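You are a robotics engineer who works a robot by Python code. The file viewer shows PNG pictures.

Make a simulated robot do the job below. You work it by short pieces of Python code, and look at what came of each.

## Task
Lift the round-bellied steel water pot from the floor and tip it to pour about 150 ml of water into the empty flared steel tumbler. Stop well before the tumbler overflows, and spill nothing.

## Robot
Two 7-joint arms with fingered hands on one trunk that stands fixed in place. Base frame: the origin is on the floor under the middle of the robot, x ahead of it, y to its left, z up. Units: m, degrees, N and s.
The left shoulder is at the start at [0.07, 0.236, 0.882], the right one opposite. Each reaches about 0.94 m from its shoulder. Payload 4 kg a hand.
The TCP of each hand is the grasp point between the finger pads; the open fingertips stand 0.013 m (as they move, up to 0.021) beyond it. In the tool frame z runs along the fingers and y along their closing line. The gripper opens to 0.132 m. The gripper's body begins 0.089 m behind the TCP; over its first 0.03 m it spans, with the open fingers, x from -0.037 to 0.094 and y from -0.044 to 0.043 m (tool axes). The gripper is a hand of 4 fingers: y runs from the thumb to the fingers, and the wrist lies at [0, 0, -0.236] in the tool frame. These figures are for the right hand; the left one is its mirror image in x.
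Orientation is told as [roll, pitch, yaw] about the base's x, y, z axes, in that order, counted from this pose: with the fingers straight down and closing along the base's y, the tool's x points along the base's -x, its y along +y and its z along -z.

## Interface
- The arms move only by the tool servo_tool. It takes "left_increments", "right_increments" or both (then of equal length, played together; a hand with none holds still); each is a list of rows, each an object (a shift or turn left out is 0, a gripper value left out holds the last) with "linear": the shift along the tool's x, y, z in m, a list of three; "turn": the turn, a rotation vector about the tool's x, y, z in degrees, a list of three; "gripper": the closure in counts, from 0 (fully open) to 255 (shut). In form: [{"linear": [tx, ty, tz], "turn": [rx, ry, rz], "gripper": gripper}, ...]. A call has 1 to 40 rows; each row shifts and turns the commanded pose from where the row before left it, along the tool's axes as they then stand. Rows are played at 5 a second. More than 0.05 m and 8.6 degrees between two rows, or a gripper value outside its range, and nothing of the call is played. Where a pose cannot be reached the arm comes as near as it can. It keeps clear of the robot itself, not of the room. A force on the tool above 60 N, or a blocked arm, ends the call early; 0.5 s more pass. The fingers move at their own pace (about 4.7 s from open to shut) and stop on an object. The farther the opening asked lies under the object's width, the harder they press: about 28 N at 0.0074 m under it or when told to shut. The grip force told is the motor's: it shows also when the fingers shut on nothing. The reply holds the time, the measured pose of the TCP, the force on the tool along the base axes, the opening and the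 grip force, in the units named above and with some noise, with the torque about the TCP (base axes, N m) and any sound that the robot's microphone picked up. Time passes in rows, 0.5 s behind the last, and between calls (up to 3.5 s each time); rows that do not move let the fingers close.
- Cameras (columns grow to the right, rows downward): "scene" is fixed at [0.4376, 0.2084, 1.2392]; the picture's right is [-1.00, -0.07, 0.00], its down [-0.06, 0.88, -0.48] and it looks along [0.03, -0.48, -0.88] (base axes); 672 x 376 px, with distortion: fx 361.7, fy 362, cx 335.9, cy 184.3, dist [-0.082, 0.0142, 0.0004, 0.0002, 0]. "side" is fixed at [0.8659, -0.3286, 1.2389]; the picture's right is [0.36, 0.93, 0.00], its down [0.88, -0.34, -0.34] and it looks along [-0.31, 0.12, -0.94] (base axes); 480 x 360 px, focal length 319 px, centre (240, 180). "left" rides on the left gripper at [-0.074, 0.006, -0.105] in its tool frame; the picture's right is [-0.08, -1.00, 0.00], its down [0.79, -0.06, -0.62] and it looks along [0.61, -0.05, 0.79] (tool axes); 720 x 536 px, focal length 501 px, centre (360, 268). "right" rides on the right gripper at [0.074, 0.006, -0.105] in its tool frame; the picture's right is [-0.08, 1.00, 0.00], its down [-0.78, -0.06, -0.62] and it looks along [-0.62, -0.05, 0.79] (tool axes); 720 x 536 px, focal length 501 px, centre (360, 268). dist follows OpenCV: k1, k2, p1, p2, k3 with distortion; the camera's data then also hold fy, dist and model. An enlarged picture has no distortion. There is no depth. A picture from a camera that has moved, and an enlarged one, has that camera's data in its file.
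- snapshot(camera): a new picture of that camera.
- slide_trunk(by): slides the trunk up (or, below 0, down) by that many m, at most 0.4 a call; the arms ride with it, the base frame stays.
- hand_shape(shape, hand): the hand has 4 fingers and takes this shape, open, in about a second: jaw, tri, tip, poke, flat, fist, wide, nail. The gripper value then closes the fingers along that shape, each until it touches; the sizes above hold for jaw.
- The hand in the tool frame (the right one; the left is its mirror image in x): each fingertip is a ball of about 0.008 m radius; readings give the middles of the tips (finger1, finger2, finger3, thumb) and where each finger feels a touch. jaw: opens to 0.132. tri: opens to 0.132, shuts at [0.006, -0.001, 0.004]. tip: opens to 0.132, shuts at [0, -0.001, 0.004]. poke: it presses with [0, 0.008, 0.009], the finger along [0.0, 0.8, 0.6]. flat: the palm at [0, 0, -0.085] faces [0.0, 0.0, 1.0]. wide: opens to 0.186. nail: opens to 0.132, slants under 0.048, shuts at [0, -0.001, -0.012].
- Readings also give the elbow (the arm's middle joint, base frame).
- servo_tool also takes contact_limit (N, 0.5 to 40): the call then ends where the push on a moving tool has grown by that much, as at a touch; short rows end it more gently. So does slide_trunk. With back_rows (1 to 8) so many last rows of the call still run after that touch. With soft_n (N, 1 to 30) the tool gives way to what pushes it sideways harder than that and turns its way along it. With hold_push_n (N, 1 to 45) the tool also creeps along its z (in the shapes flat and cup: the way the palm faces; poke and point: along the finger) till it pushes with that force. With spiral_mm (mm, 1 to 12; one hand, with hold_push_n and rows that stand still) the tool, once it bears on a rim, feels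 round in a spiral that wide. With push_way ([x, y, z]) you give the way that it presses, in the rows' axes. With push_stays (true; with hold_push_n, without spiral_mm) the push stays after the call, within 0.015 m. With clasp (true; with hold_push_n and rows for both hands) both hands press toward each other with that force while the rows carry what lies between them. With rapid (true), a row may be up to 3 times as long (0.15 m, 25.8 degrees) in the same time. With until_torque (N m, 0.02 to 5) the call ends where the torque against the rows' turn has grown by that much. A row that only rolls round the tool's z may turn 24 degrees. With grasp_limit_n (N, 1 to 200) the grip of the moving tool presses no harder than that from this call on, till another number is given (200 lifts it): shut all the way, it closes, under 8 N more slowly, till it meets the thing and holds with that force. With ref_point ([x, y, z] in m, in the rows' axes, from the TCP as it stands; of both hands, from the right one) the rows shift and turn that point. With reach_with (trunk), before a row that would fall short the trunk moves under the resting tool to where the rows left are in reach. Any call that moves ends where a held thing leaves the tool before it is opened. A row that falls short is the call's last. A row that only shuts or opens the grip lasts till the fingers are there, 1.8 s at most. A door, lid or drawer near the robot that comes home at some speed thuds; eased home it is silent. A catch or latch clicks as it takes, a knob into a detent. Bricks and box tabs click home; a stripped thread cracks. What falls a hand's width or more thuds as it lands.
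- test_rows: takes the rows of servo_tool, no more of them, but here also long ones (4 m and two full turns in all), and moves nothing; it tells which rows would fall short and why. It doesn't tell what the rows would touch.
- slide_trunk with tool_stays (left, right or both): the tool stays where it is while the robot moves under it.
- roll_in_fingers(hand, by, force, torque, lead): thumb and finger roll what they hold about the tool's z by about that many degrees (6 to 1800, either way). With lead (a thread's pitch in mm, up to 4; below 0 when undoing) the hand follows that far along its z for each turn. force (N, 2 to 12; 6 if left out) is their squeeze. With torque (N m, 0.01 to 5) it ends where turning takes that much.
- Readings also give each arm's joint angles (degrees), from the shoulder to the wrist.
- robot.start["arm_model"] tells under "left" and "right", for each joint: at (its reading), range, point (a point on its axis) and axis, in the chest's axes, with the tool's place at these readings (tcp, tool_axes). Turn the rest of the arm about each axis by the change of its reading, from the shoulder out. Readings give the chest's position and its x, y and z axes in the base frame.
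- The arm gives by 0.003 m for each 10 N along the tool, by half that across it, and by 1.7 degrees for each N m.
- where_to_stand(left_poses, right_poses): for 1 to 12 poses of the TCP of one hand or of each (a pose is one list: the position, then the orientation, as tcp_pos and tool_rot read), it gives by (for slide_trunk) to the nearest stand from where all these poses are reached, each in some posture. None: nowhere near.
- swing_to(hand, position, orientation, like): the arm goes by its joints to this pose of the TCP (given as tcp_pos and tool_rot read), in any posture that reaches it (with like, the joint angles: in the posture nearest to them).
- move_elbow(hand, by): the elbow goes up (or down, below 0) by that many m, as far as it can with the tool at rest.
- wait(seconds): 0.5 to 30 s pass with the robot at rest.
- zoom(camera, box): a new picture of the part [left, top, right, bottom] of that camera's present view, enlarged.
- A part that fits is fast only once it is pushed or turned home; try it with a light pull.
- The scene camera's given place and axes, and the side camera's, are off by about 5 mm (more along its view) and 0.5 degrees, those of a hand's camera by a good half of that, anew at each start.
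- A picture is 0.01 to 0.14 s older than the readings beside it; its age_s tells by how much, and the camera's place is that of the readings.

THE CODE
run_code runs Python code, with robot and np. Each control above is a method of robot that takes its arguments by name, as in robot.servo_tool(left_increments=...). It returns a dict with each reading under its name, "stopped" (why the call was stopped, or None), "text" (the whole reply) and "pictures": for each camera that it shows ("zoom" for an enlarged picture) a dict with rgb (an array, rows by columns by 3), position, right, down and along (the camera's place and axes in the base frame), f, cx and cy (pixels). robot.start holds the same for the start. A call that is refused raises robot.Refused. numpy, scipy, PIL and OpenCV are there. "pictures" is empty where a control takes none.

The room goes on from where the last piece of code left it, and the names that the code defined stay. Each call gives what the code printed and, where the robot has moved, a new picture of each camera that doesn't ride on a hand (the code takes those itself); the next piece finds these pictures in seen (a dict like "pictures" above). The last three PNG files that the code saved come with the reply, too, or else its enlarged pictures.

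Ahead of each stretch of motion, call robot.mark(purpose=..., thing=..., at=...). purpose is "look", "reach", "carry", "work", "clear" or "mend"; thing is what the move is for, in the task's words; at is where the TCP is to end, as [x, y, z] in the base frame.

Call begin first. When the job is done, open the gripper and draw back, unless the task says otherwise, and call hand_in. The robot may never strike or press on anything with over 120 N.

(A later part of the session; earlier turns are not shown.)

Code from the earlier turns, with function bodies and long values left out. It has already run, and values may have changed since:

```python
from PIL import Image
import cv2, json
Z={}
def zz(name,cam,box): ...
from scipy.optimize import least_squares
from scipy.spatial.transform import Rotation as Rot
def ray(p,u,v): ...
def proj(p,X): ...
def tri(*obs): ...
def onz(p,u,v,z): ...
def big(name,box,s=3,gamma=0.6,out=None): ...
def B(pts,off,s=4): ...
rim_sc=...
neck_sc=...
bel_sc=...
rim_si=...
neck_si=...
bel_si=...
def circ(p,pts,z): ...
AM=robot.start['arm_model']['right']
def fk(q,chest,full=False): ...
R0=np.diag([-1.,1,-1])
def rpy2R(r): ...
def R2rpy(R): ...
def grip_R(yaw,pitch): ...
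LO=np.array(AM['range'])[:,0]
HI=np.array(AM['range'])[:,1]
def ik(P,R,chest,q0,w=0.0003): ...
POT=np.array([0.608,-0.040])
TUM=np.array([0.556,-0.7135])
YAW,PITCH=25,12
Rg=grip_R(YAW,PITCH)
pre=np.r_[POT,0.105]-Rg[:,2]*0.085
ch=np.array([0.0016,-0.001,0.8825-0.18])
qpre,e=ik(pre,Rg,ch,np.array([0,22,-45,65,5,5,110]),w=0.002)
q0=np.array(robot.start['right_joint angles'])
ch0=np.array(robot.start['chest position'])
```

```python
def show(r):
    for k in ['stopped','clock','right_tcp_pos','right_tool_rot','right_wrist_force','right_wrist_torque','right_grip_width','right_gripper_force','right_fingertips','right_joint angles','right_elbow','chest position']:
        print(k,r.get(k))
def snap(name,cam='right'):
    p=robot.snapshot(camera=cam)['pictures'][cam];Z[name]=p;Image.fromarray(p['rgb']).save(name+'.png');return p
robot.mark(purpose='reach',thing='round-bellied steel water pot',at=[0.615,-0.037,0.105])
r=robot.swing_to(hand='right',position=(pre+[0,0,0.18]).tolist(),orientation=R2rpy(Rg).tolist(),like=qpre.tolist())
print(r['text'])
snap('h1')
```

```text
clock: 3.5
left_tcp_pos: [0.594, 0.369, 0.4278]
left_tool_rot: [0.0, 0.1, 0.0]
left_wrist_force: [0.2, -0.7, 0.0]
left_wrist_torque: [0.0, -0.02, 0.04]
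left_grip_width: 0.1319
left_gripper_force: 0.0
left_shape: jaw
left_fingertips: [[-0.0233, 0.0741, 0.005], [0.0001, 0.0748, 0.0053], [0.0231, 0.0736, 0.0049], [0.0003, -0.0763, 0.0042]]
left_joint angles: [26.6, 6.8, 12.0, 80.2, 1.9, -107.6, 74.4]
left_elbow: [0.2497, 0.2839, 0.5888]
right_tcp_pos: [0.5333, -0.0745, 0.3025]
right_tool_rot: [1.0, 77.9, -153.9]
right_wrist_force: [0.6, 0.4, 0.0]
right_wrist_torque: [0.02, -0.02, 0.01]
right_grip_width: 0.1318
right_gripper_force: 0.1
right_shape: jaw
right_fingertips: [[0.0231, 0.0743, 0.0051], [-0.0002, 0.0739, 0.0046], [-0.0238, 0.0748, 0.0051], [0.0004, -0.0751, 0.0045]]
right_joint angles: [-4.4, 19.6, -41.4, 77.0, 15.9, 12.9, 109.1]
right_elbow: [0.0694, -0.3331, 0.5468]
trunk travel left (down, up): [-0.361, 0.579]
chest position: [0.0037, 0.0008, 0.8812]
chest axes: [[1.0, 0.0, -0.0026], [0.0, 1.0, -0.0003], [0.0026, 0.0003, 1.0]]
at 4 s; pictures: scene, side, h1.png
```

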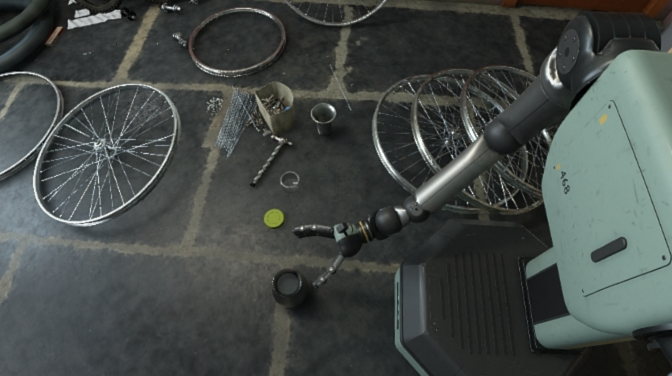

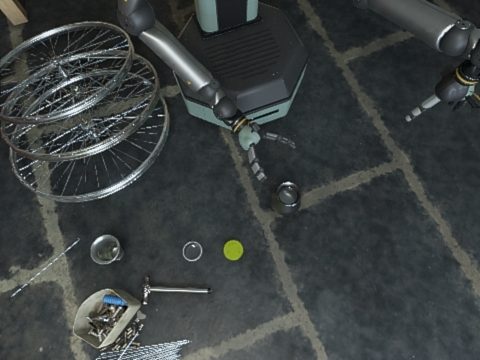

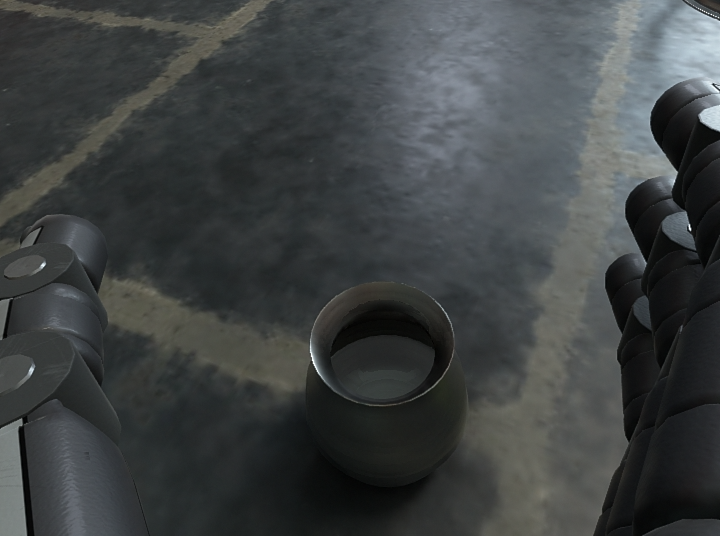

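```python
zz('hand_side','side',[222,110,312,190])
zz('h1z','right',[270,270,500,500])
big('h1z',[130,0,600,536],2,0.5)
```

```text
hand_side (360, 480, 3) {'position': array([ 0.8659, -0.3286,  1.2389]), 'right': array([0.3618, 0.9323, 0.    ]), 'down': array([ 0.8778, -0.3406, -0.3368]), 'along': array([-0.314 ,  0.1218, -0.9416]), 'f': 1435.1, 'cx': 118.5, 'cy': 315.0, 'age_s': 0.086}
h1z (536, 720, 3) {'position': array([ 0.4551, -0.117 ,  0.3957]), 'right': array([ 0.408 , -0.9101, -0.0729]), 'down': array([-0.7214, -0.2724, -0.6367]), 'along': array([ 0.5597,  0.3124, -0.7676]), 'f': 1168.3, 'cx': 301.7, 'cy': -4.7, 'age_s': 0.074}
at 4 s; pictures: hand_side.png, h1z.png, h1z_b.png
```

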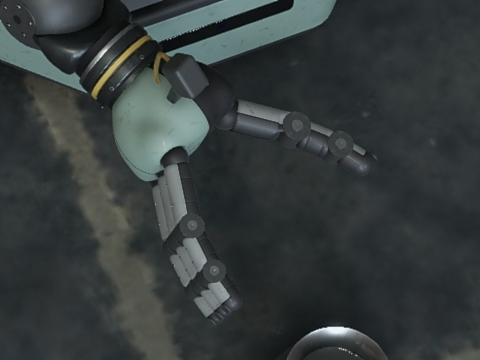

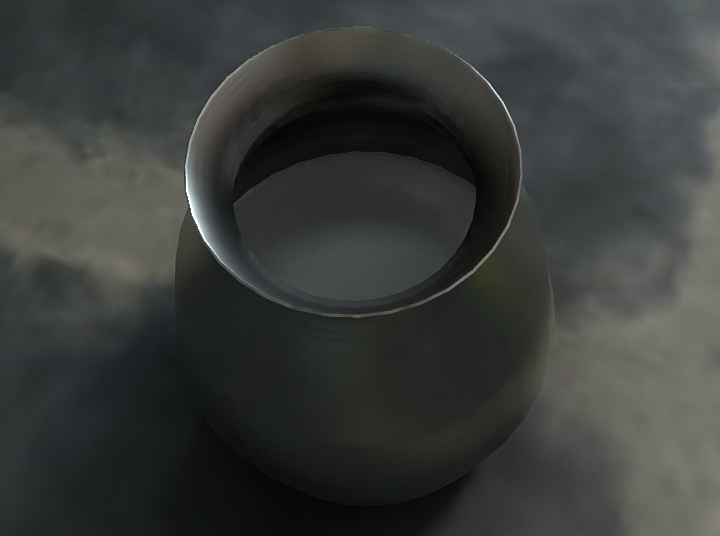

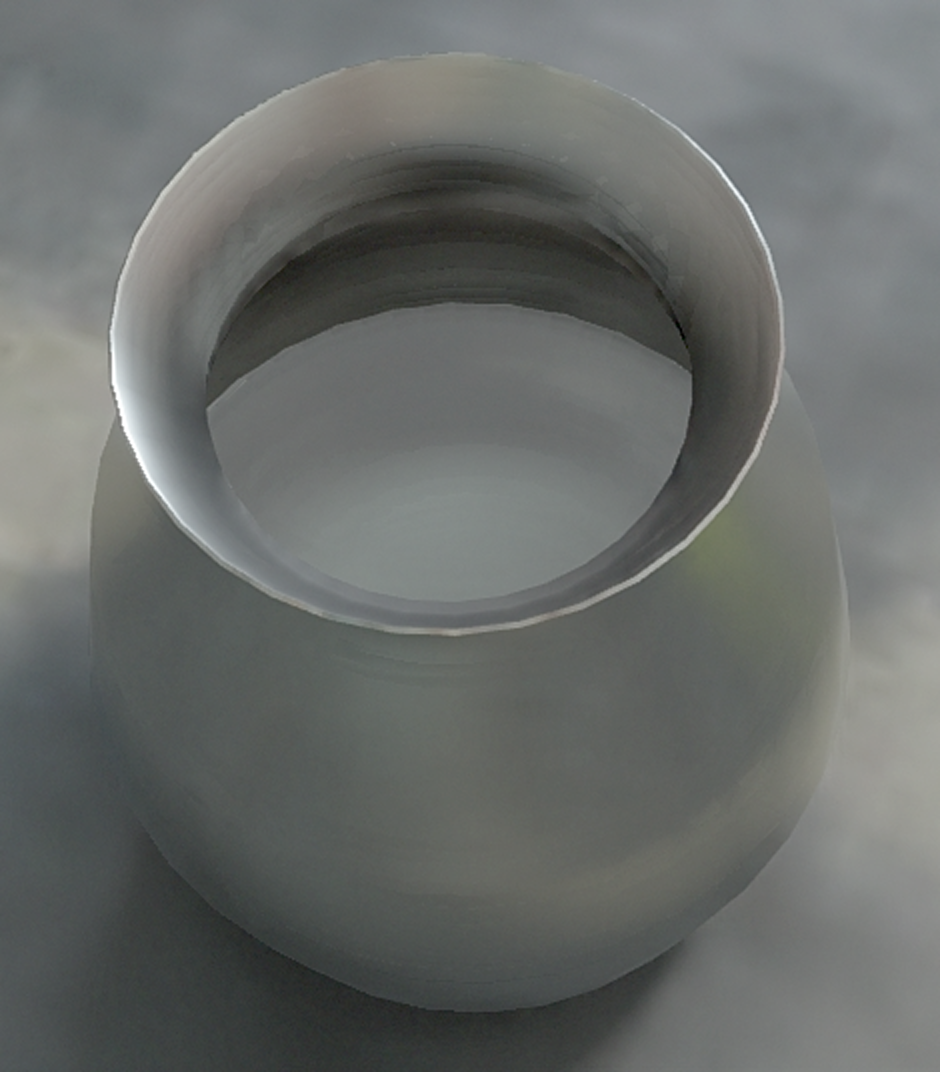

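```python
rim_h1=B([(460,52),(350,65),(260,103),(190,158),(135,235),(110,330),(120,425),(185,533),(290,602),(390,631),(460,636),(560,617),(640,581),(730,502),(778,400),(784,330),(755,215),(690,138),(600,83),(530,60)],(130,0),2)
wat_h1=B([(210,407),(270,357),(330,326),(400,308),(470,303),(540,310),(620,331),(688,370)],(130,0),2)
neck_h1=B([(206,400),(222,475),(280,553),(360,592),(440,602),(520,592),(610,550),(672,475),(692,390)],(130,0),2)
bel_h1=B([(112,415),(96,480),(90,580),(92,690),(150,835),(230,920),(330,980),(420,1007),(480,1011),(570,998),(680,943),(750,888),(820,790),(848,650),(840,540),(820,450),(790,378)],(130,0),2)
for z in (0.12,0.124,0.128,0.132): print('rim',z,circ(Z['h1z'],rim_h1,z))
for z in (0.105,0.11,0.115): print('neck',z,circ(Z['h1z'],neck_h1,z))
for z in (0.05,0.06,0.07,0.08): print('water',z,circ(Z['h1z'],wat_h1,z))
# finger joints in the tool frame (side camera)
P=np.array(r['right_tcp_pos']);T=rpy2R(r['right_tool_rot'])
def onplane(p,u,v,P0,n):
    o,d=ray(p,u,v);return o+d*((P0-o)@n)/(d@n)
for u,v in [(228,114),(297,126),(341,144),(367,164)]: print('thumb',T.T@(onplane(Z['hand_side'],u,v,P+T[:,0]*0.008,T[:,0])-P))
for u,v in [(175,157),(192,225),(214,271),(232,301)]: print('f1',T.T@(onplane(Z['hand_side'],u,v,P+T[:,0]*0.031,T[:,0])-P))
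```

```text
rim 0.12 (array([ 0.6079, -0.0414,  0.0462]), np.float64(0.0001))
rim 0.124 (array([ 0.6057, -0.0425,  0.0455]), np.float64(0.0001))
rim 0.128 (array([ 0.6035, -0.0436,  0.0449]), np.float64(0.0001))
rim 0.132 (array([ 0.6013, -0.0447,  0.0442]), np.float64(0.0001))
neck 0.105 (array([ 0.6073, -0.0414,  0.0346]), np.float64(0.0003))
neck 0.11 (array([ 0.6047, -0.0427,  0.034 ]), np.float64(0.0003))
neck 0.115 (array([ 0.6021, -0.044 ,  0.0334]), np.float64(0.0003))
water 0.05 (array([ 0.5983, -0.0462,  0.0569]), np.float64(0.0003))
water 0.06 (array([ 0.5942, -0.0482,  0.0552]), np.float64(0.0002))
water 0.07 (array([ 0.5901, -0.0503,  0.0536]), np.float64(0.0002))
water 0.08 (array([ 0.5859, -0.0523,  0.0519]), np.float64(0.0002))
thumb [ 0.008  -0.0276 -0.0837]
thumb [ 0.008  -0.0583 -0.0433]
thumb [ 0.008  -0.0724 -0.012 ]
thumb [ 0.008  -0.0755  0.0112]
f1 [ 0.031   0.032  -0.0858]
f1 [ 0.031   0.0581 -0.0444]
f1 [ 0.031   0.0703 -0.0118]
f1 [0.031  0.0763 0.0111]
at 4 s; pictures: none, as the robot has not moved
```

```python
r=robot.slide_trunk(by=-0.18)
show(r)
snap('h2')
big('h2',[120,0,660,536],2,0.5)
```

```text
stopped None
clock 5.1
right_tcp_pos [0.5323, -0.0757, 0.2224]
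right_tool_rot [1.2, 77.9, -153.9]
right_wrist_force [0.5, 0.3, 0.5]
right_wrist_torque [0.0, 0.0, -0.01]
right_grip_width 0.1318
right_gripper_force 0.1
right_fingertips [[0.0231, 0.0743, 0.0051], [-0.0002, 0.0739, 0.0046], [-0.0238, 0.0748, 0.0051], [0.0004, -0.0751, 0.0045]]
right_joint angles [-4.4, 19.7, -41.4, 77.1, 15.9, 12.9, 109.1]
right_elbow [0.0668, -0.3347, 0.4657]
chest position [0.0025, 0.0007, 0.8012]
at 5 s; pictures: scene, side, h2.png, h2_b.png
```

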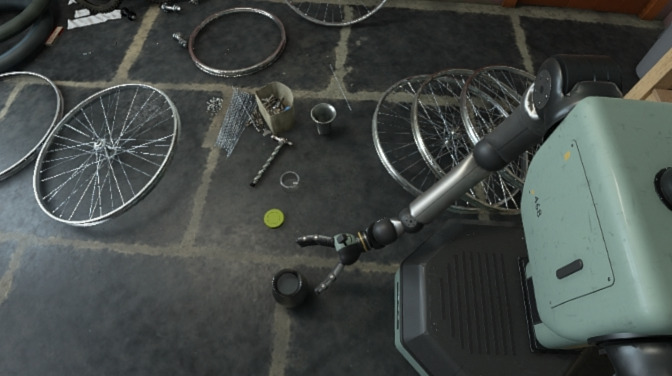

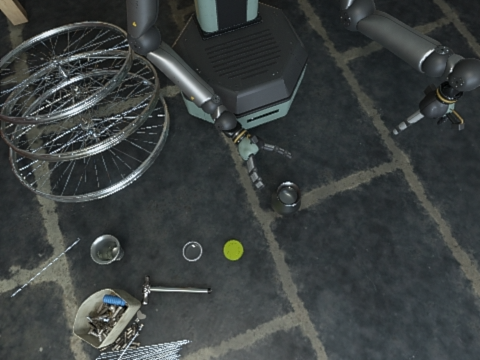

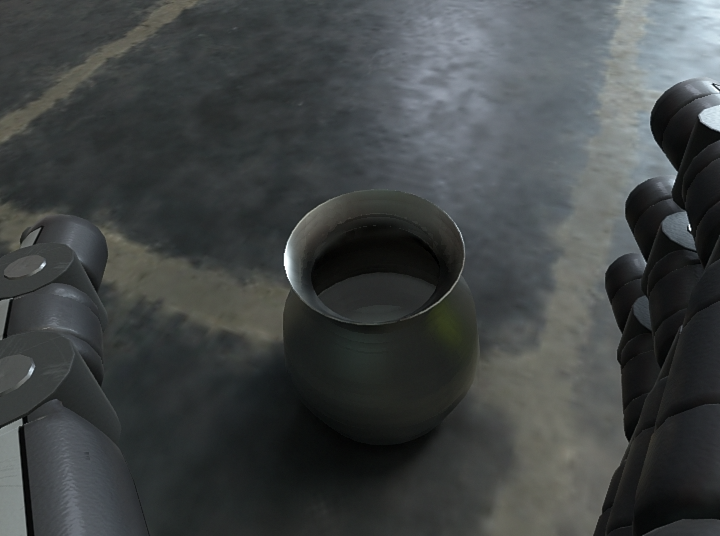

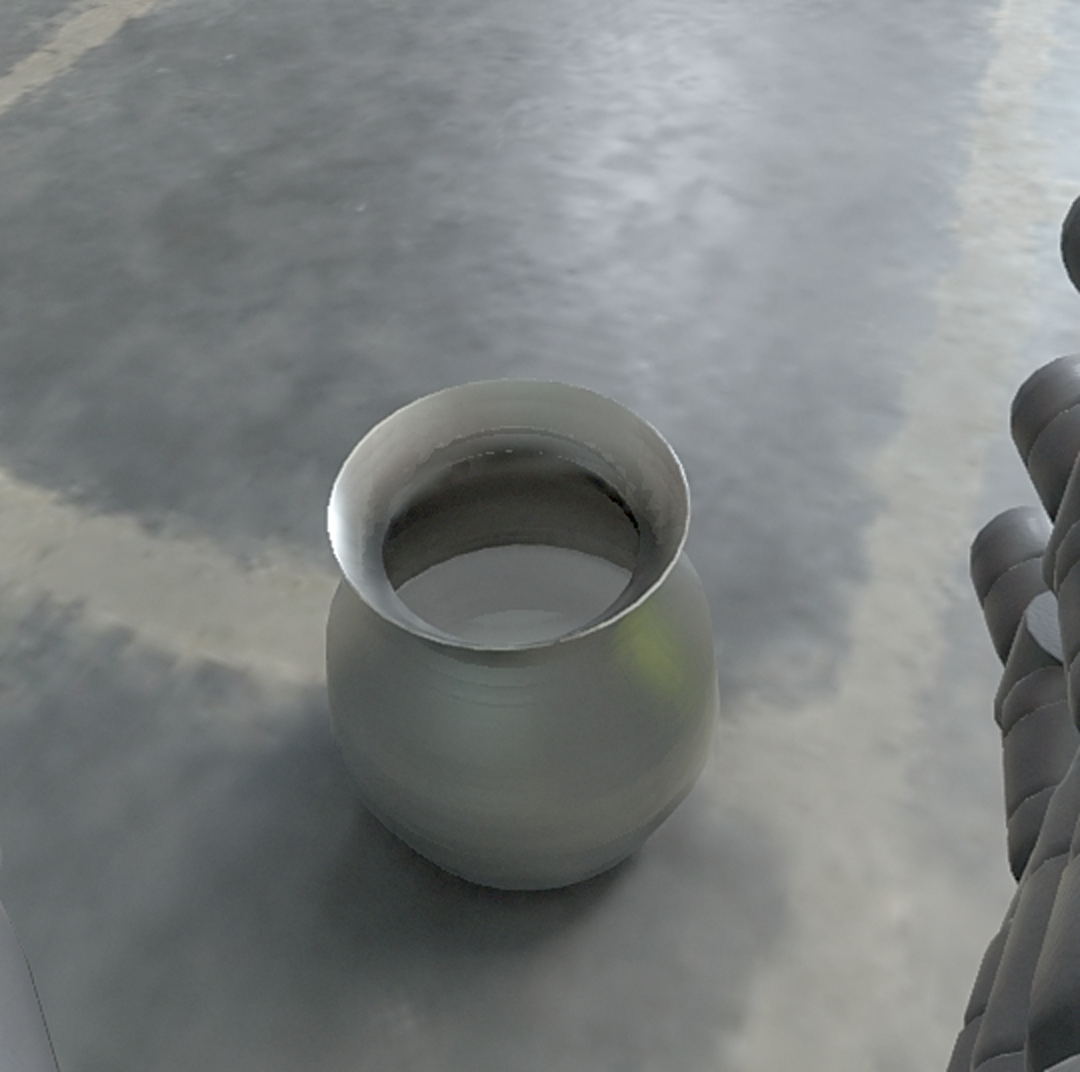

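```python
print(r['text'])
zz('h2z','right',[240,180,520,460])
big('h2z',[130,0,600,536],2,0.5)
```

```text
clock: 5.1
left_tcp_pos: [0.5928, 0.3691, 0.3455]
left_tool_rot: [0.0, 0.1, 0.0]
left_wrist_force: [0.8, 0.0, -0.4]
left_wrist_torque: [-0.01, -0.01, 0.05]
left_grip_width: 0.1319
left_gripper_force: 0.0
left_shape: jaw
left_fingertips: [[-0.0233, 0.0741, 0.005], [0.0001, 0.0748, 0.0053], [0.0231, 0.0736, 0.0049], [0.0003, -0.0763, 0.0042]]
left_joint angles: [26.6, 6.7, 12.4, 80.2, 1.1, -107.5, 74.9]
left_elbow: [0.2508, 0.2817, 0.507]
right_tcp_pos: [0.5323, -0.0757, 0.2224]
right_tool_rot: [1.2, 77.9, -153.9]
right_wrist_force: [0.5, 0.3, 0.5]
right_wrist_torque: [0.0, 0.0, -0.01]
right_grip_width: 0.1318
right_gripper_force: 0.1
right_shape: jaw
right_fingertips: [[0.0231, 0.0743, 0.0051], [-0.0002, 0.0739, 0.0046], [-0.0238, 0.0748, 0.0051], [0.0004, -0.0751, 0.0045]]
right_joint angles: [-4.4, 19.7, -41.4, 77.1, 15.9, 12.9, 109.1]
right_elbow: [0.0668, -0.3347, 0.4657]
right hand out of reach, approached as far as the arm can: row 1 (row 1: the arm would meet the robot's body; short by 0.099 m and 0.0 degrees)
trunk travel left (down, up): [-0.28, 0.66]
chest position: [0.0025, 0.0007, 0.8012]
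chest axes: [[1.0, 0.0, -0.0025], [0.0, 1.0, -0.0003], [0.0025, 0.0003, 1.0]]
h2z (536, 720, 3) {'position': array([ 0.4539, -0.1187,  0.3157]), 'right': array([ 0.4094, -0.9096, -0.0715]), 'down': array([-0.7197, -0.2738, -0.638 ]), 'along': array([ 0.5607,  0.3127, -0.7668]), 'f': 959.7, 'cx': 321.7, 'cy': 168.5, 'age_s': 0.093}
at 5 s; pictures: h2z.png, h2z_b.png
```

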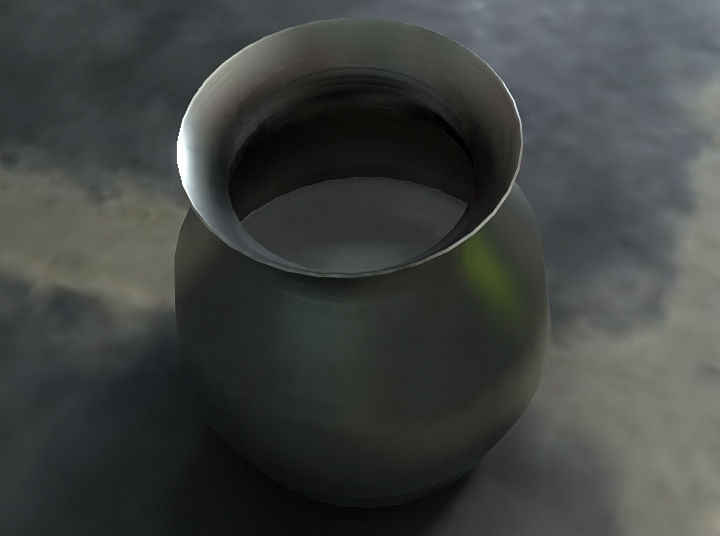

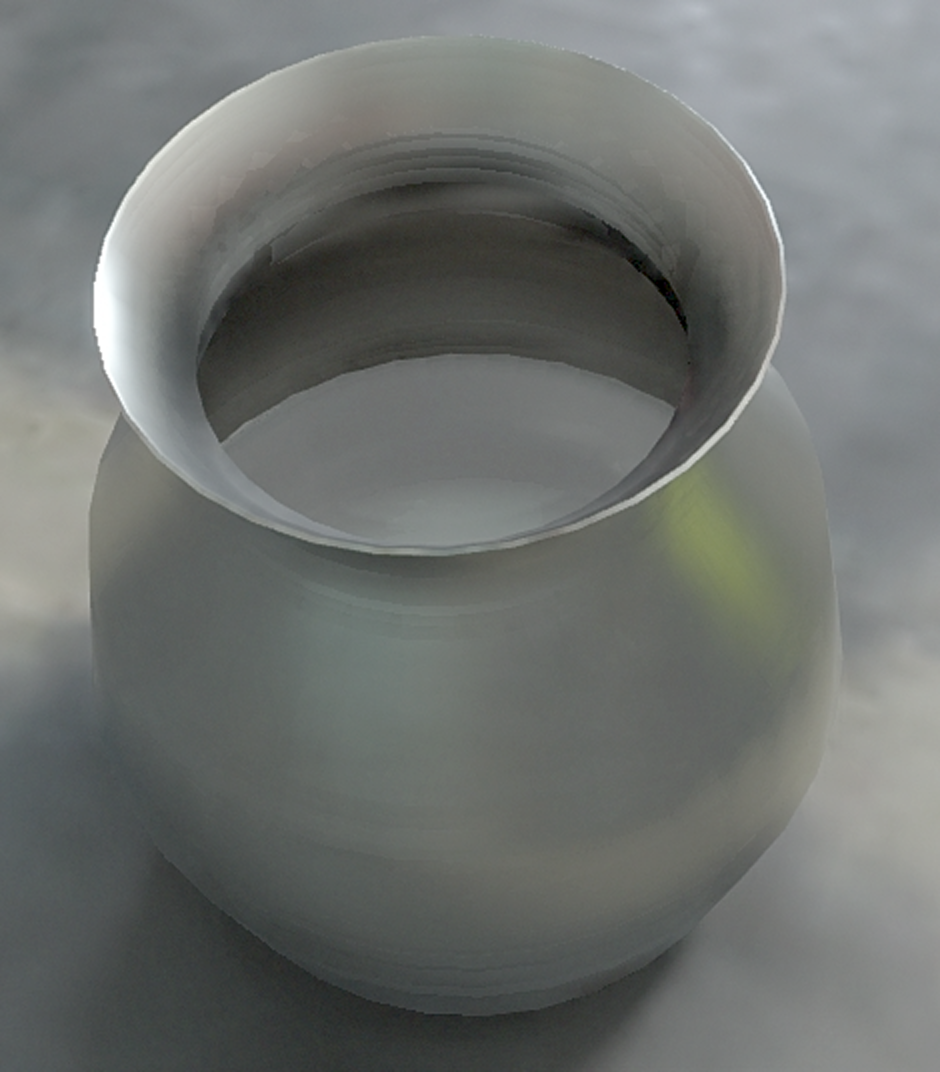

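```python
from scipy.spatial.transform import Slerp
def pose(r): return np.array(r['right_tcp_pos']),rpy2R(r['right_tool_rot'])
def rows_from(P0,T0,poses,grip=None):
    rows=[]
    for i,(P,T) in enumerate(poses):
        row={'linear':(T0.T@(P-P0)).tolist(),'turn':np.degrees(Rot.from_matrix(T0.T@T).as_rotvec()).tolist()}
        if grip is not None: row['gripper']=float(grip[i] if hasattr(grip,'__len__') else grip)
        rows.append(row);P0,T0=P,T
    return rows
def sl(T0,T1,s): return Slerp([0,1],Rot.from_matrix([T0,T1]))(np.clip(s,0,1)).as_matrix()
def ss(s): s=np.clip(s,0,1);return s*s*(3-2*s)
def line(P0,T0,P1,T1,n,ease=True):
    return [(P0+(P1-P0)*s,sl(T0,T1,s)) for s in (ss(np.arange(1,n+1)/n) if ease else np.arange(1,n+1)/n)]
rim_h2=B([(470,36),(370,44),(270,75),(190,122),(130,195),(100,260),(95,330),(125,415),(195,492),(290,538),(400,556),(500,549),(600,519),(690,468),(760,385),(786,290),(770,205),(715,128),(630,70),(550,45)],(130,0),2)
wat_h2=B([(222,440),(290,395),(360,368),(420,356),(480,353),(550,362),(610,378),(676,407)],(130,0),2)
bel_h2=B([(122,415),(100,470),(90,530),(91,620),(100,720),(160,850),(230,915),(300,967),(380,1003),(470,1016),(560,1003),(630,975),(690,930),(760,860),(815,775),(842,660),(835,560),(822,470),(800,410),(775,368)],(130,0),2)
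for z in (0.12,0.124,0.128): print('rim',z,circ(Z['h2z'],rim_h2,z),circ(Z['h1z'],rim_h1,z))
for z in (0.03,0.035,0.04,0.045): print('water',z,circ(Z['h2z'],wat_h2,z),circ(Z['h1z'],wat_h1,z))
POT=np.array([0.605,-0.0428])
Pc,Tc=pose(r)
for yaw,pit in [(25,12),(25,22),(40,12),(40,22),(50,15),(40,30)]:
    T=grip_R(yaw,pit);P=np.r_[POT,0.105]+T[:,2]*0.008
    t=robot.test_rows(right_increments=rows_from(Pc,Tc,line(Pc,Tc,P,T,8,False)))
    w=robot.where_to_stand(right_poses=[list(P)+list(R2rpy(T))])
    print(yaw,pit,t['text'],'|',w['text'])
```

```text
rim 0.12 (array([ 0.6111, -0.0404,  0.0472]), np.float64(0.0002)) (array([ 0.6079, -0.0414,  0.0462]), np.float64(0.0001))
rim 0.124 (array([ 0.6079, -0.042 ,  0.0462]), np.float64(0.0002)) (array([ 0.6057, -0.0425,  0.0455]), np.float64(0.0001))
rim 0.128 (array([ 0.6047, -0.0436,  0.0452]), np.float64(0.0002)) (array([ 0.6035, -0.0436,  0.0449]), np.float64(0.0001))
water 0.03 (array([ 0.6074, -0.0418,  0.0619]), np.float64(0.0002)) (array([ 0.6066, -0.0421,  0.0602]), np.float64(0.0003))
water 0.035 (array([ 0.6047, -0.0431,  0.0609]), np.float64(0.0002)) (array([ 0.6046, -0.0431,  0.0593]), np.float64(0.0003))
water 0.04 (array([ 0.602 , -0.0445,  0.0598]), np.float64(0.0002)) (array([ 0.6025, -0.0441,  0.0585]), np.float64(0.0003))
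water 0.045 (array([ 0.5993, -0.0458,  0.0587]), np.float64(0.0002)) (array([ 0.6004, -0.0451,  0.0577]), np.float64(0.0003))
25 12 right hand would fall short: row 7, 8 (row 7: the arm is stretched; short by 0.01 m and 0.0 degrees; the last pose is in reach with the trunk moved by -0.1 m; with reach_with the robot looks for a place from which the rows are in reach)
right fingertips at the last pose, as now bent (base frame): [[0.652, -0.101, 0.124], [0.648, -0.103, 0.101], [0.644, -0.105, 0.079], [0.584, 0.031, 0.102]] | by: -0.2
25 22 every row is in reach
right fingertips at the last pose, as now bent (base frame): [[0.655, -0.1, 0.121], [0.648, -0.104, 0.099], [0.64, -0.107, 0.078], [0.584, 0.031, 0.1]] | by: -0.2
40 12 right hand would fall short: row 7, 8 (row 7: the arm is stretched; short by 0.017 m and 2.0 degrees; the last pose is in reach with the trunk moved by -0.15 m; with reach_with the robot looks for a place from which the rows are in reach)
right fingertips at the last pose, as now bent (base frame): [[0.666, -0.087, 0.124], [0.663, -0.09, 0.101], [0.659, -0.093, 0.079], [0.566, 0.024, 0.102]] | by: -0.2
40 22 right hand would fall short: row 8 (row 8: the arm is stretched; short by 0.01 m and 1.0 degrees; the last pose is in reach with the trunk moved by -0.1 m; with reach_with the robot looks for a place from which the rows are in reach)
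right fingertips at the last pose, as now bent (base frame): [[0.669, -0.085, 0.121], [0.662, -0.09, 0.099], [0.655, -0.096, 0.078], [0.565, 0.023, 0.1]] | by: -0.2
50 15 right hand would fall short: row 7, 8 (row 7: the arm is stretched; short by 0.018 m and 3.0 degrees; the last pose is in reach with the trunk moved by -0.15 m; with reach_with the robot looks for a place from which the rows are in reach)
right fingertips at the last pose, as now bent (base frame): [[0.674, -0.075, 0.123], [0.67, -0.08, 0.101], [0.666, -0.084, 0.079], [0.555, 0.015, 0.102]] | by: -0.2
40 30 every row is in reach
right fingertips at the last pose, as now bent (base frame): [[0.67, -0.084, 0.118], [0.662, -0.091, 0.098], [0.653, -0.098, 0.078], [0.565, 0.022, 0.099]] | by: -0.2
at 5 s; pictures: scene, side
```

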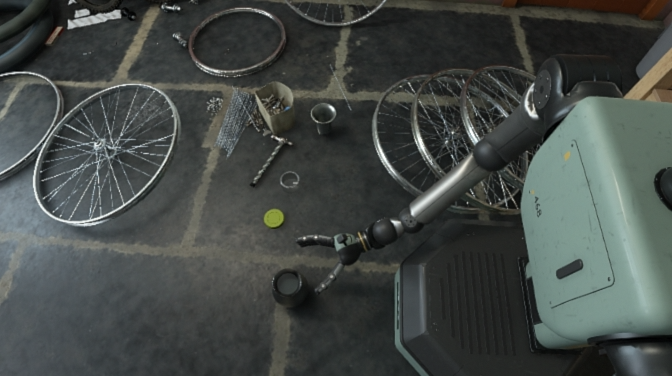

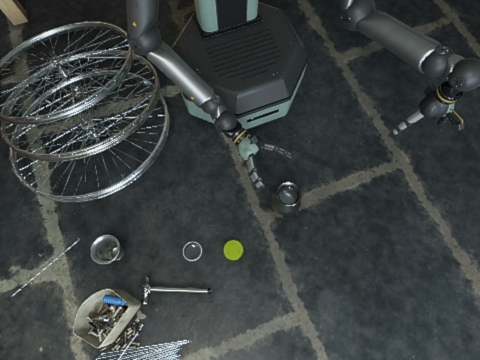

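```python
print([k for k in t.keys()])
def clear(pts):
    S=np.vstack([np.linspace(pts[3],pts[4],30),np.linspace(pts[4],pts[5],8)])
    db=np.linalg.norm(np.maximum(np.c_[np.abs(S[:,0])-0.264,np.abs(S[:,1])-0.264,S[:,2]-0.258],0),axis=1).min()
    dc=np.linalg.norm(np.maximum(np.c_[np.hypot(S[:,0],S[:,1])-0.286,S[:,2]-0.258],0),axis=1).min()
    return round(db,3),round(dc,3)
qc=np.array(r['right_joint angles']);chc=np.array(r['chest position'])
print('now',clear(fk(qc,chc,True)[2]))
for yaw,pit in [(25,12),(35,12),(40,15),(45,15),(50,15),(45,20),(55,15)]:
    T=grip_R(yaw,pit);P=np.r_[POT,0.205]+T[:,2]*0.008
    q=qc.copy()
    for Pi,Ti in line(Pc,Tc,P,T,5,False): q,e=ik(Pi,Ti,chc,q,w=0.01)
    pts=fk(q,chc-[0,0,0.1],True)[2]
    print(yaw,pit,q.round(0),round(e,4),clear(pts),pts[3:6].round(3).tolist())
```

```text
['stopped', 'text', 'every row is in reach', 'right fingertips at the last pose, as now bent (base frame)', 'pictures']
now (np.float64(0.04), np.float64(0.061))
25 12 [  8.  10. -41.  58.  13.  16. 110.] 0.0031 (np.float64(0.0), np.float64(0.042)) [[0.145, -0.273, 0.363], [0.337, -0.16, 0.191], [0.403, -0.137, 0.155]]
35 12 [ 13.  14. -45.  56.   4.  21. 112.] 0.004 (np.float64(0.02), np.float64(0.082)) [[0.167, -0.3, 0.373], [0.362, -0.2, 0.196], [0.422, -0.171, 0.155]]
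40 15 [ 15.  17. -47.  57.  -2.  19. 113.] 0.0041 (np.float64(0.038), np.float64(0.107)) [[0.179, -0.316, 0.381], [0.38, -0.219, 0.209], [0.436, -0.184, 0.166]]
45 15 [ 18.  19. -49.  54.  -6.  23. 113.] 0.0056 (np.float64(0.054), np.float64(0.127)) [[0.195, -0.323, 0.388], [0.396, -0.234, 0.212], [0.449, -0.198, 0.166]]
50 15 [ 22.  19. -52.  51. -10.  27. 113.] 0.0078 (np.float64(0.073), np.float64(0.146)) [[0.212, -0.326, 0.397], [0.414, -0.247, 0.217], [0.463, -0.211, 0.166]]
45 20 [ 18.  20. -49.  59.  -8.  15. 113.] 0.0042 (np.float64(0.064), np.float64(0.135)) [[0.193, -0.333, 0.391], [0.402, -0.234, 0.229], [0.453, -0.194, 0.185]]
55 15 [ 25.  19. -56.  46. -13.  32. 113.] 0.0113 (np.float64(0.093), np.float64(0.164)) [[0.232, -0.325, 0.406], [0.434, -0.257, 0.221], [0.478, -0.223, 0.167]]
at 5 s; pictures: none, as the robot has not moved
```

```python
def hyper(p,pts,c,zs):
    return np.array([[np.linalg.norm(onz(p,u,v,z)[:2]-c) for z in zs] for u,v in pts])
zs=np.linspace(-0.005,0.135,141);ZR=0.131
img=np.full((1050,700,3),255,np.uint8)
def px(r_,z_): return np.stack([50+np.asarray(r_)*7000,980-np.asarray(z_)*7000],-1).astype(np.int32)
for g in np.arange(0,0.141,0.01):
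    cv2.line(img,tuple(px(0,g).tolist()),tuple(px(0.09,g).tolist()),(215,215,215),1);cv2.putText(img,'%d'%round(g*1000),(5,int(980-g*7000)),0,0.45,(0,0,0))
    if g<0.091: cv2.line(img,tuple(px(g,0).tolist()),tuple(px(g,0.14).tolist()),(215,215,215),1);cv2.putText(img,'%d'%round(g*1000),(int(45+g*7000),1035),0,0.45,(0,0,0))
for nm,rim,sets,col in [('h1z',rim_h1,[bel_h1,neck_h1],(255,0,0)),('h2z',rim_h2,[bel_h2],(0,0,255)),('pot_scene',rim_sc,[bel_sc,neck_sc],(0,160,0)),('pot_side',rim_si,[bel_si,neck_si],(200,140,0))]:
    c=circ(Z[nm],rim,ZR)[0];print(nm,c)
    for s_ in sets:
        for h in hyper(Z[nm],s_,c[:2],zs): cv2.polylines(img,[px(h,zs)],False,col,1,cv2.LINE_AA)
for nm,rim,w in [('h1z',rim_h1,wat_h1),('h2z',rim_h2,wat_h2)]:
    c=circ(Z[nm],rim,ZR)[0]
    for h in hyper(Z[nm],w,c[:2],zs[30:65]): cv2.polylines(img,[px(h,zs[30:65])],False,(0,0,0),1,cv2.LINE_AA)
Image.fromarray(img).save('prof.png')
```

```text
h1z [ 0.6018 -0.0444  0.0444]
h2z [ 0.6023 -0.0448  0.0445]
pot_scene [ 0.6059 -0.0411  0.0442]
pot_side [ 0.6111 -0.0395  0.0443]
at 5 s; pictures: prof.png
```

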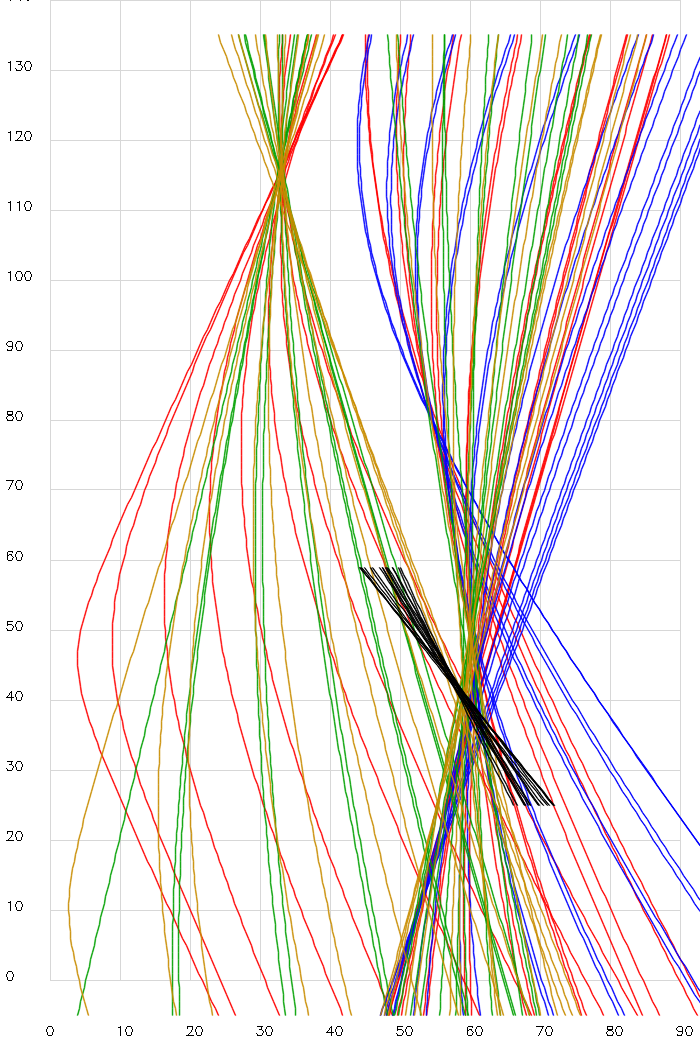

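```python
POT=np.array([0.604,-0.0437]);YAW,PITCH=48,15
Rg=grip_R(YAW,PITCH);Pg=np.r_[POT,0.110]+Rg[:,2]*0.008
rows=rows_from(Pc,Tc,line(Pc,Tc,Pg+[0,0,0.095],Rg,6))
t=robot.test_rows(right_increments=rows);print(t['text'])
if 'every row is in reach' in t['text']:
    robot.mark(purpose='reach',thing='round-bellied steel water pot',at=Pg.tolist())
    r=robot.servo_tool(right_increments=rows);show(r)
    print(Pg,clear(fk(r['right_joint angles'],np.array(r['chest position'])-[0,0,0.095],True)[2]))
    snap('h3')
```

```text
every row is in reach
right fingertips at the last pose, as now bent (base frame): [[0.672, -0.079, 0.223], [0.668, -0.083, 0.201], [0.664, -0.087, 0.179], [0.556, 0.016, 0.202]]
stopped None
clock 6.7
right_tcp_pos [0.6091, -0.038, 0.2015]
right_tool_rot [-0.9, 75.3, -132.8]
right_wrist_force [-0.5, 0.7, -0.3]
right_wrist_torque [0.03, 0.0, 0.04]
right_grip_width 0.1318
right_gripper_force 0.1
right_fingertips [[0.0231, 0.0743, 0.0051], [-0.0002, 0.0739, 0.0046], [-0.0238, 0.0748, 0.0051], [0.0004, -0.0751, 0.0045]]
right_joint angles [20.0, 18.6, -49.7, 51.1, -8.9, 26.7, 112.0]
right_elbow [0.2045, -0.3227, 0.4928]
chest position [0.003, 0.0007, 0.8012]
[ 0.6092 -0.038   0.1079] (np.float64(0.068), np.float64(0.14))
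at 7 s; pictures: scene, side, h3.png
```

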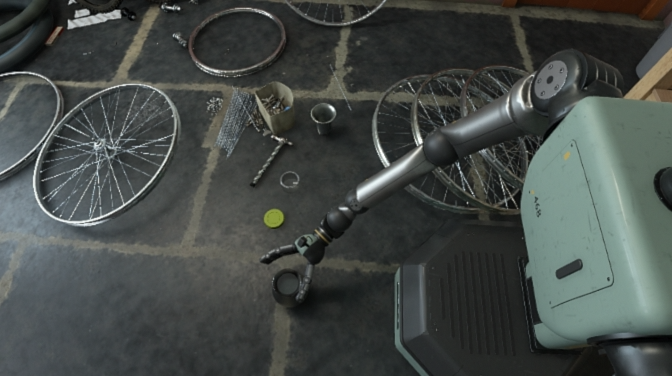

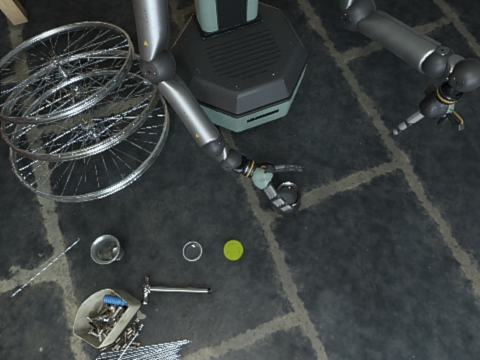

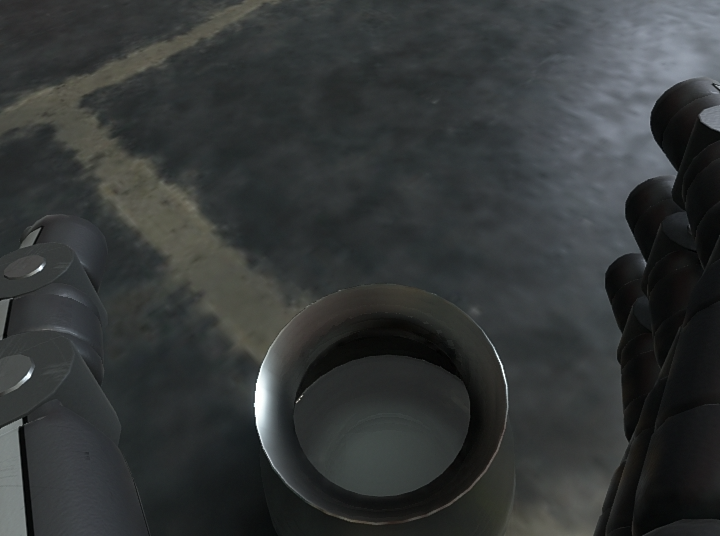

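```python
big('h3',[240,270,520,536],4,0.6)
zz('f_thumb','right',[0,190,140,330])
zz('f_fing','right',[560,60,720,330])
rim_h3=[(383,283),(330,293),(285,325),(261,370),(254,410),(270,465),(315,507),(380,524),(440,509),(490,465),(509,405),(497,350),(455,305)]
for z in (0.126,0.128,0.131,0.134): print(z,circ(Z['h3'],rim_h3,z))
```

```text
f_thumb (536, 720, 3) {'position': array([ 0.5566, -0.1041,  0.2984]), 'right': array([ 0.7278, -0.6813, -0.0782]), 'down': array([-0.5796, -0.55  , -0.6013]), 'along': array([ 0.3666,  0.483 , -0.7952]), 'f': 1919.3, 'cx': 1378.3, 'cy': 298.6, 'age_s': 0.095}
f_fing (536, 720, 3) {'position': array([ 0.5566, -0.1041,  0.2984]), 'right': array([ 0.7278, -0.6813, -0.0782]), 'down': array([-0.5796, -0.55  , -0.6013]), 'along': array([ 0.3666,  0.483 , -0.7952]), 'f': 995.2, 'cx': 5.3, 'cy': 412.9, 'age_s': 0.095}
0.126 (array([ 0.6041, -0.0438,  0.046 ]), np.float64(0.0003))
0.128 (array([ 0.6035, -0.0445,  0.0455]), np.float64(0.0003))
0.131 (array([ 0.6027, -0.0455,  0.0447]), np.float64(0.0003))
0.134 (array([ 0.6019, -0.0466,  0.0439]), np.float64(0.0003))
at 7 s; pictures: h3_b.png, f_thumb.png, f_fing.png
```

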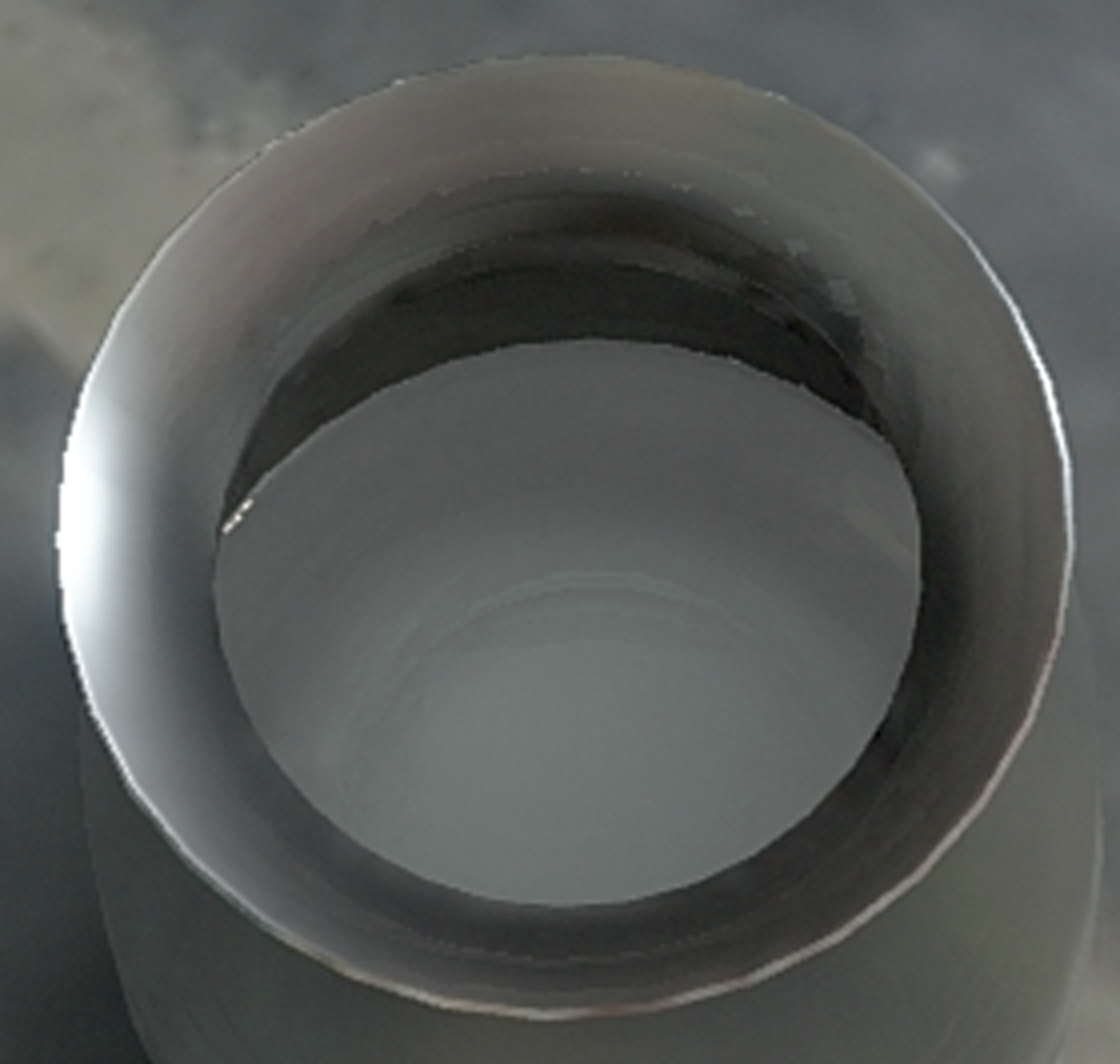

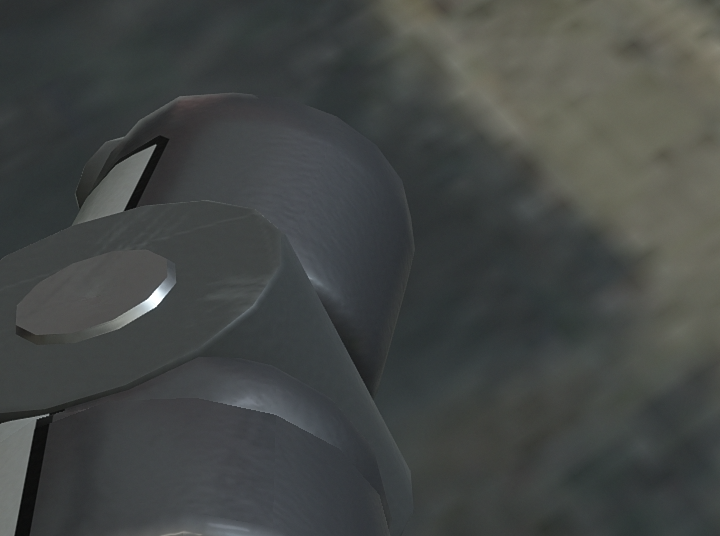

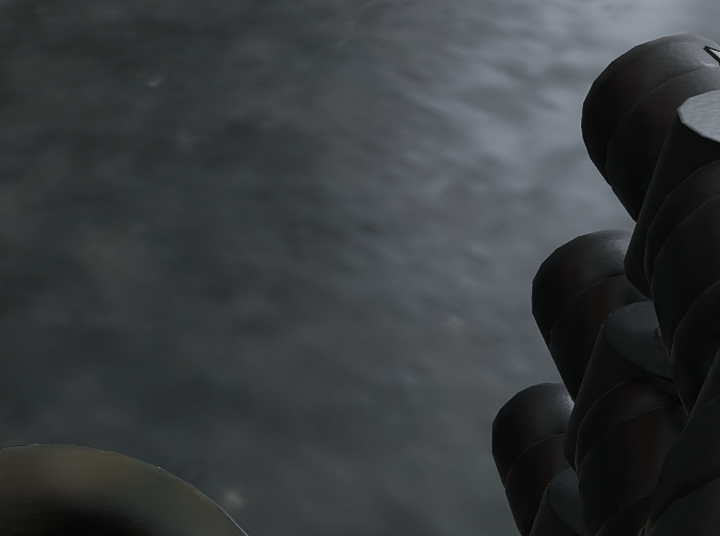

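```python
r=robot.slide_trunk(by=-0.093);print(r['text'])
snap('h4')
zz('g_side','side',[240,150,330,230])
```

```text
clock: 8.4
left_tcp_pos: [0.5931, 0.369, 0.2552]
left_tool_rot: [0.1, 0.1, 0.0]
left_wrist_force: [0.2, 0.2, -0.3]
left_wrist_torque: [0.05, 0.02, -0.02]
left_grip_width: 0.1319
left_gripper_force: 0.0
left_shape: jaw
left_fingertips: [[-0.0233, 0.0741, 0.005], [0.0001, 0.0748, 0.0053], [0.0231, 0.0736, 0.0049], [0.0003, -0.0763, 0.0042]]
left_joint angles: [26.6, 6.9, 12.0, 80.3, 2.0, -107.7, 74.3]
left_elbow: [0.25, 0.2835, 0.4148]
right_tcp_pos: [0.6088, -0.0369, 0.1093]
right_tool_rot: [-0.9, 75.2, -132.9]
right_wrist_force: [0.2, -0.2, -0.1]
right_wrist_torque: [0.02, 0.0, 0.0]
right_grip_width: 0.1318
right_gripper_force: 0.1
right_shape: jaw
right_fingertips: [[0.0231, 0.0743, 0.0051], [-0.0002, 0.0739, 0.0046], [-0.0238, 0.0748, 0.0051], [0.0004, -0.0751, 0.0045]]
right_joint angles: [20.4, 19.1, -51.6, 51.7, -7.1, 26.5, 113.9]
right_elbow: [0.2055, -0.3261, 0.4028]
trunk travel left (down, up): [-0.187, 0.753]
chest position: [0.0023, 0.0005, 0.7075]
chest axes: [[1.0, 0.0, -0.0032], [0.0, 1.0, -0.0003], [0.0032, 0.0003, 1.0]]
g_side (360, 480, 3) {'position': array([ 0.8659, -0.3286,  1.2389]), 'right': array([0.3618, 0.9323, 0.    ]), 'down': array([ 0.8778, -0.3406, -0.3368]), 'along': array([-0.314 ,  0.1218, -0.9416]), 'f': 1435.1, 'cx': 37.5, 'cy': 135.0, 'age_s': 0.109}
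at 8 s; pictures: scene, side, h4.png, g_side.png
```

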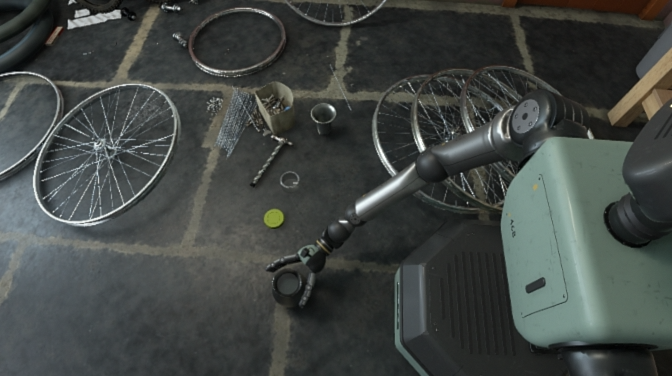

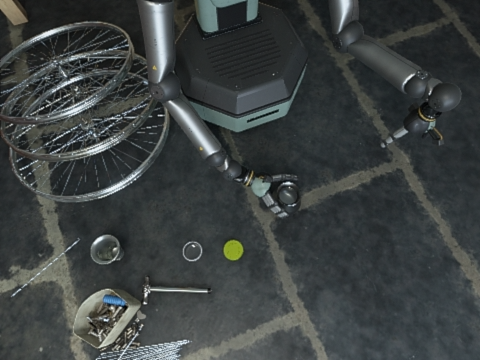

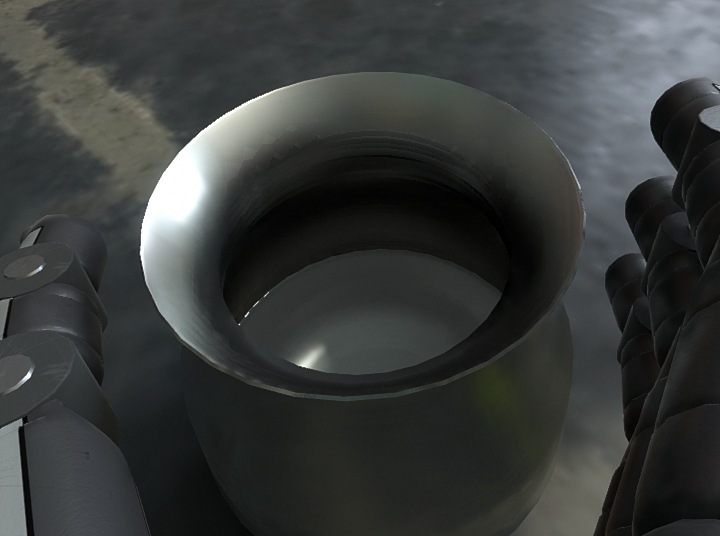

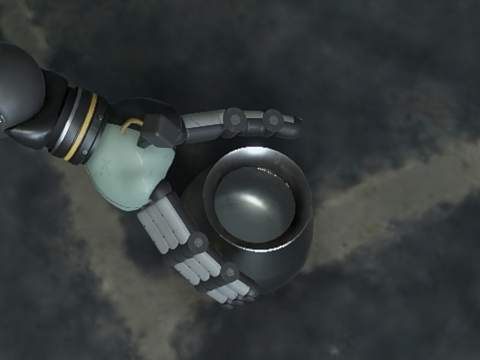

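```python
rim_h4=[(370,71),(300,80),(235,108),(180,150),(148,203),(139,250),(150,298),(185,346),(230,376),(290,396),(345,401),(410,393),(470,372),(520,340),(560,298),(582,245),(585,205),(570,162),(540,127),(490,95),(430,76)]
P,T=pose(r)
for z in (0.126,0.128,0.131,0.134):
    c=circ(Z['h4'],rim_h4,z);print(z,c,T.T@(np.r_[c[0][:2],z-0.017]-P))
im=Z['g_side']['rgb'].copy();im=cv2.resize(im,None,fx=2,fy=2,interpolation=cv2.INTER_CUBIC)
for f in r['right_fingertips']:
    u,v=proj(Z['g_side'],P+T@np.array(f))[0]*2;cv2.circle(im,(int(u),int(v)),19,(255,0,0),1)
a=np.linspace(0,2*np.pi,60)
cv2.polylines(im,[(proj(Z['g_side'],np.c_[POT[0]+0.0444*np.cos(a),POT[1]+0.0444*np.sin(a),0*a+0.128])*2).astype(np.int32)],True,(0,255,0),1)
Image.fromarray(im).save('ov.png')
print(robot.snapshot(camera='right').keys())
```

```text
0.126 (array([ 0.6091, -0.0373,  0.0502]), np.float64(0.0002)) [-0.0003  0.0005 -0.    ]
0.128 (array([ 0.6079, -0.039 ,  0.049 ]), np.float64(0.0002)) [ 0.0011  0.0007 -0.0025]
0.131 (array([ 0.606 , -0.0414,  0.0472]), np.float64(0.0002)) [ 0.0032  0.0009 -0.0062]
0.134 (array([ 0.6041, -0.0438,  0.0453]), np.float64(0.0002)) [ 0.0053  0.0011 -0.01  ]
dict_keys(['stopped', 'text', 'taken', 'pictures'])
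at 8 s; pictures: ov.png
```

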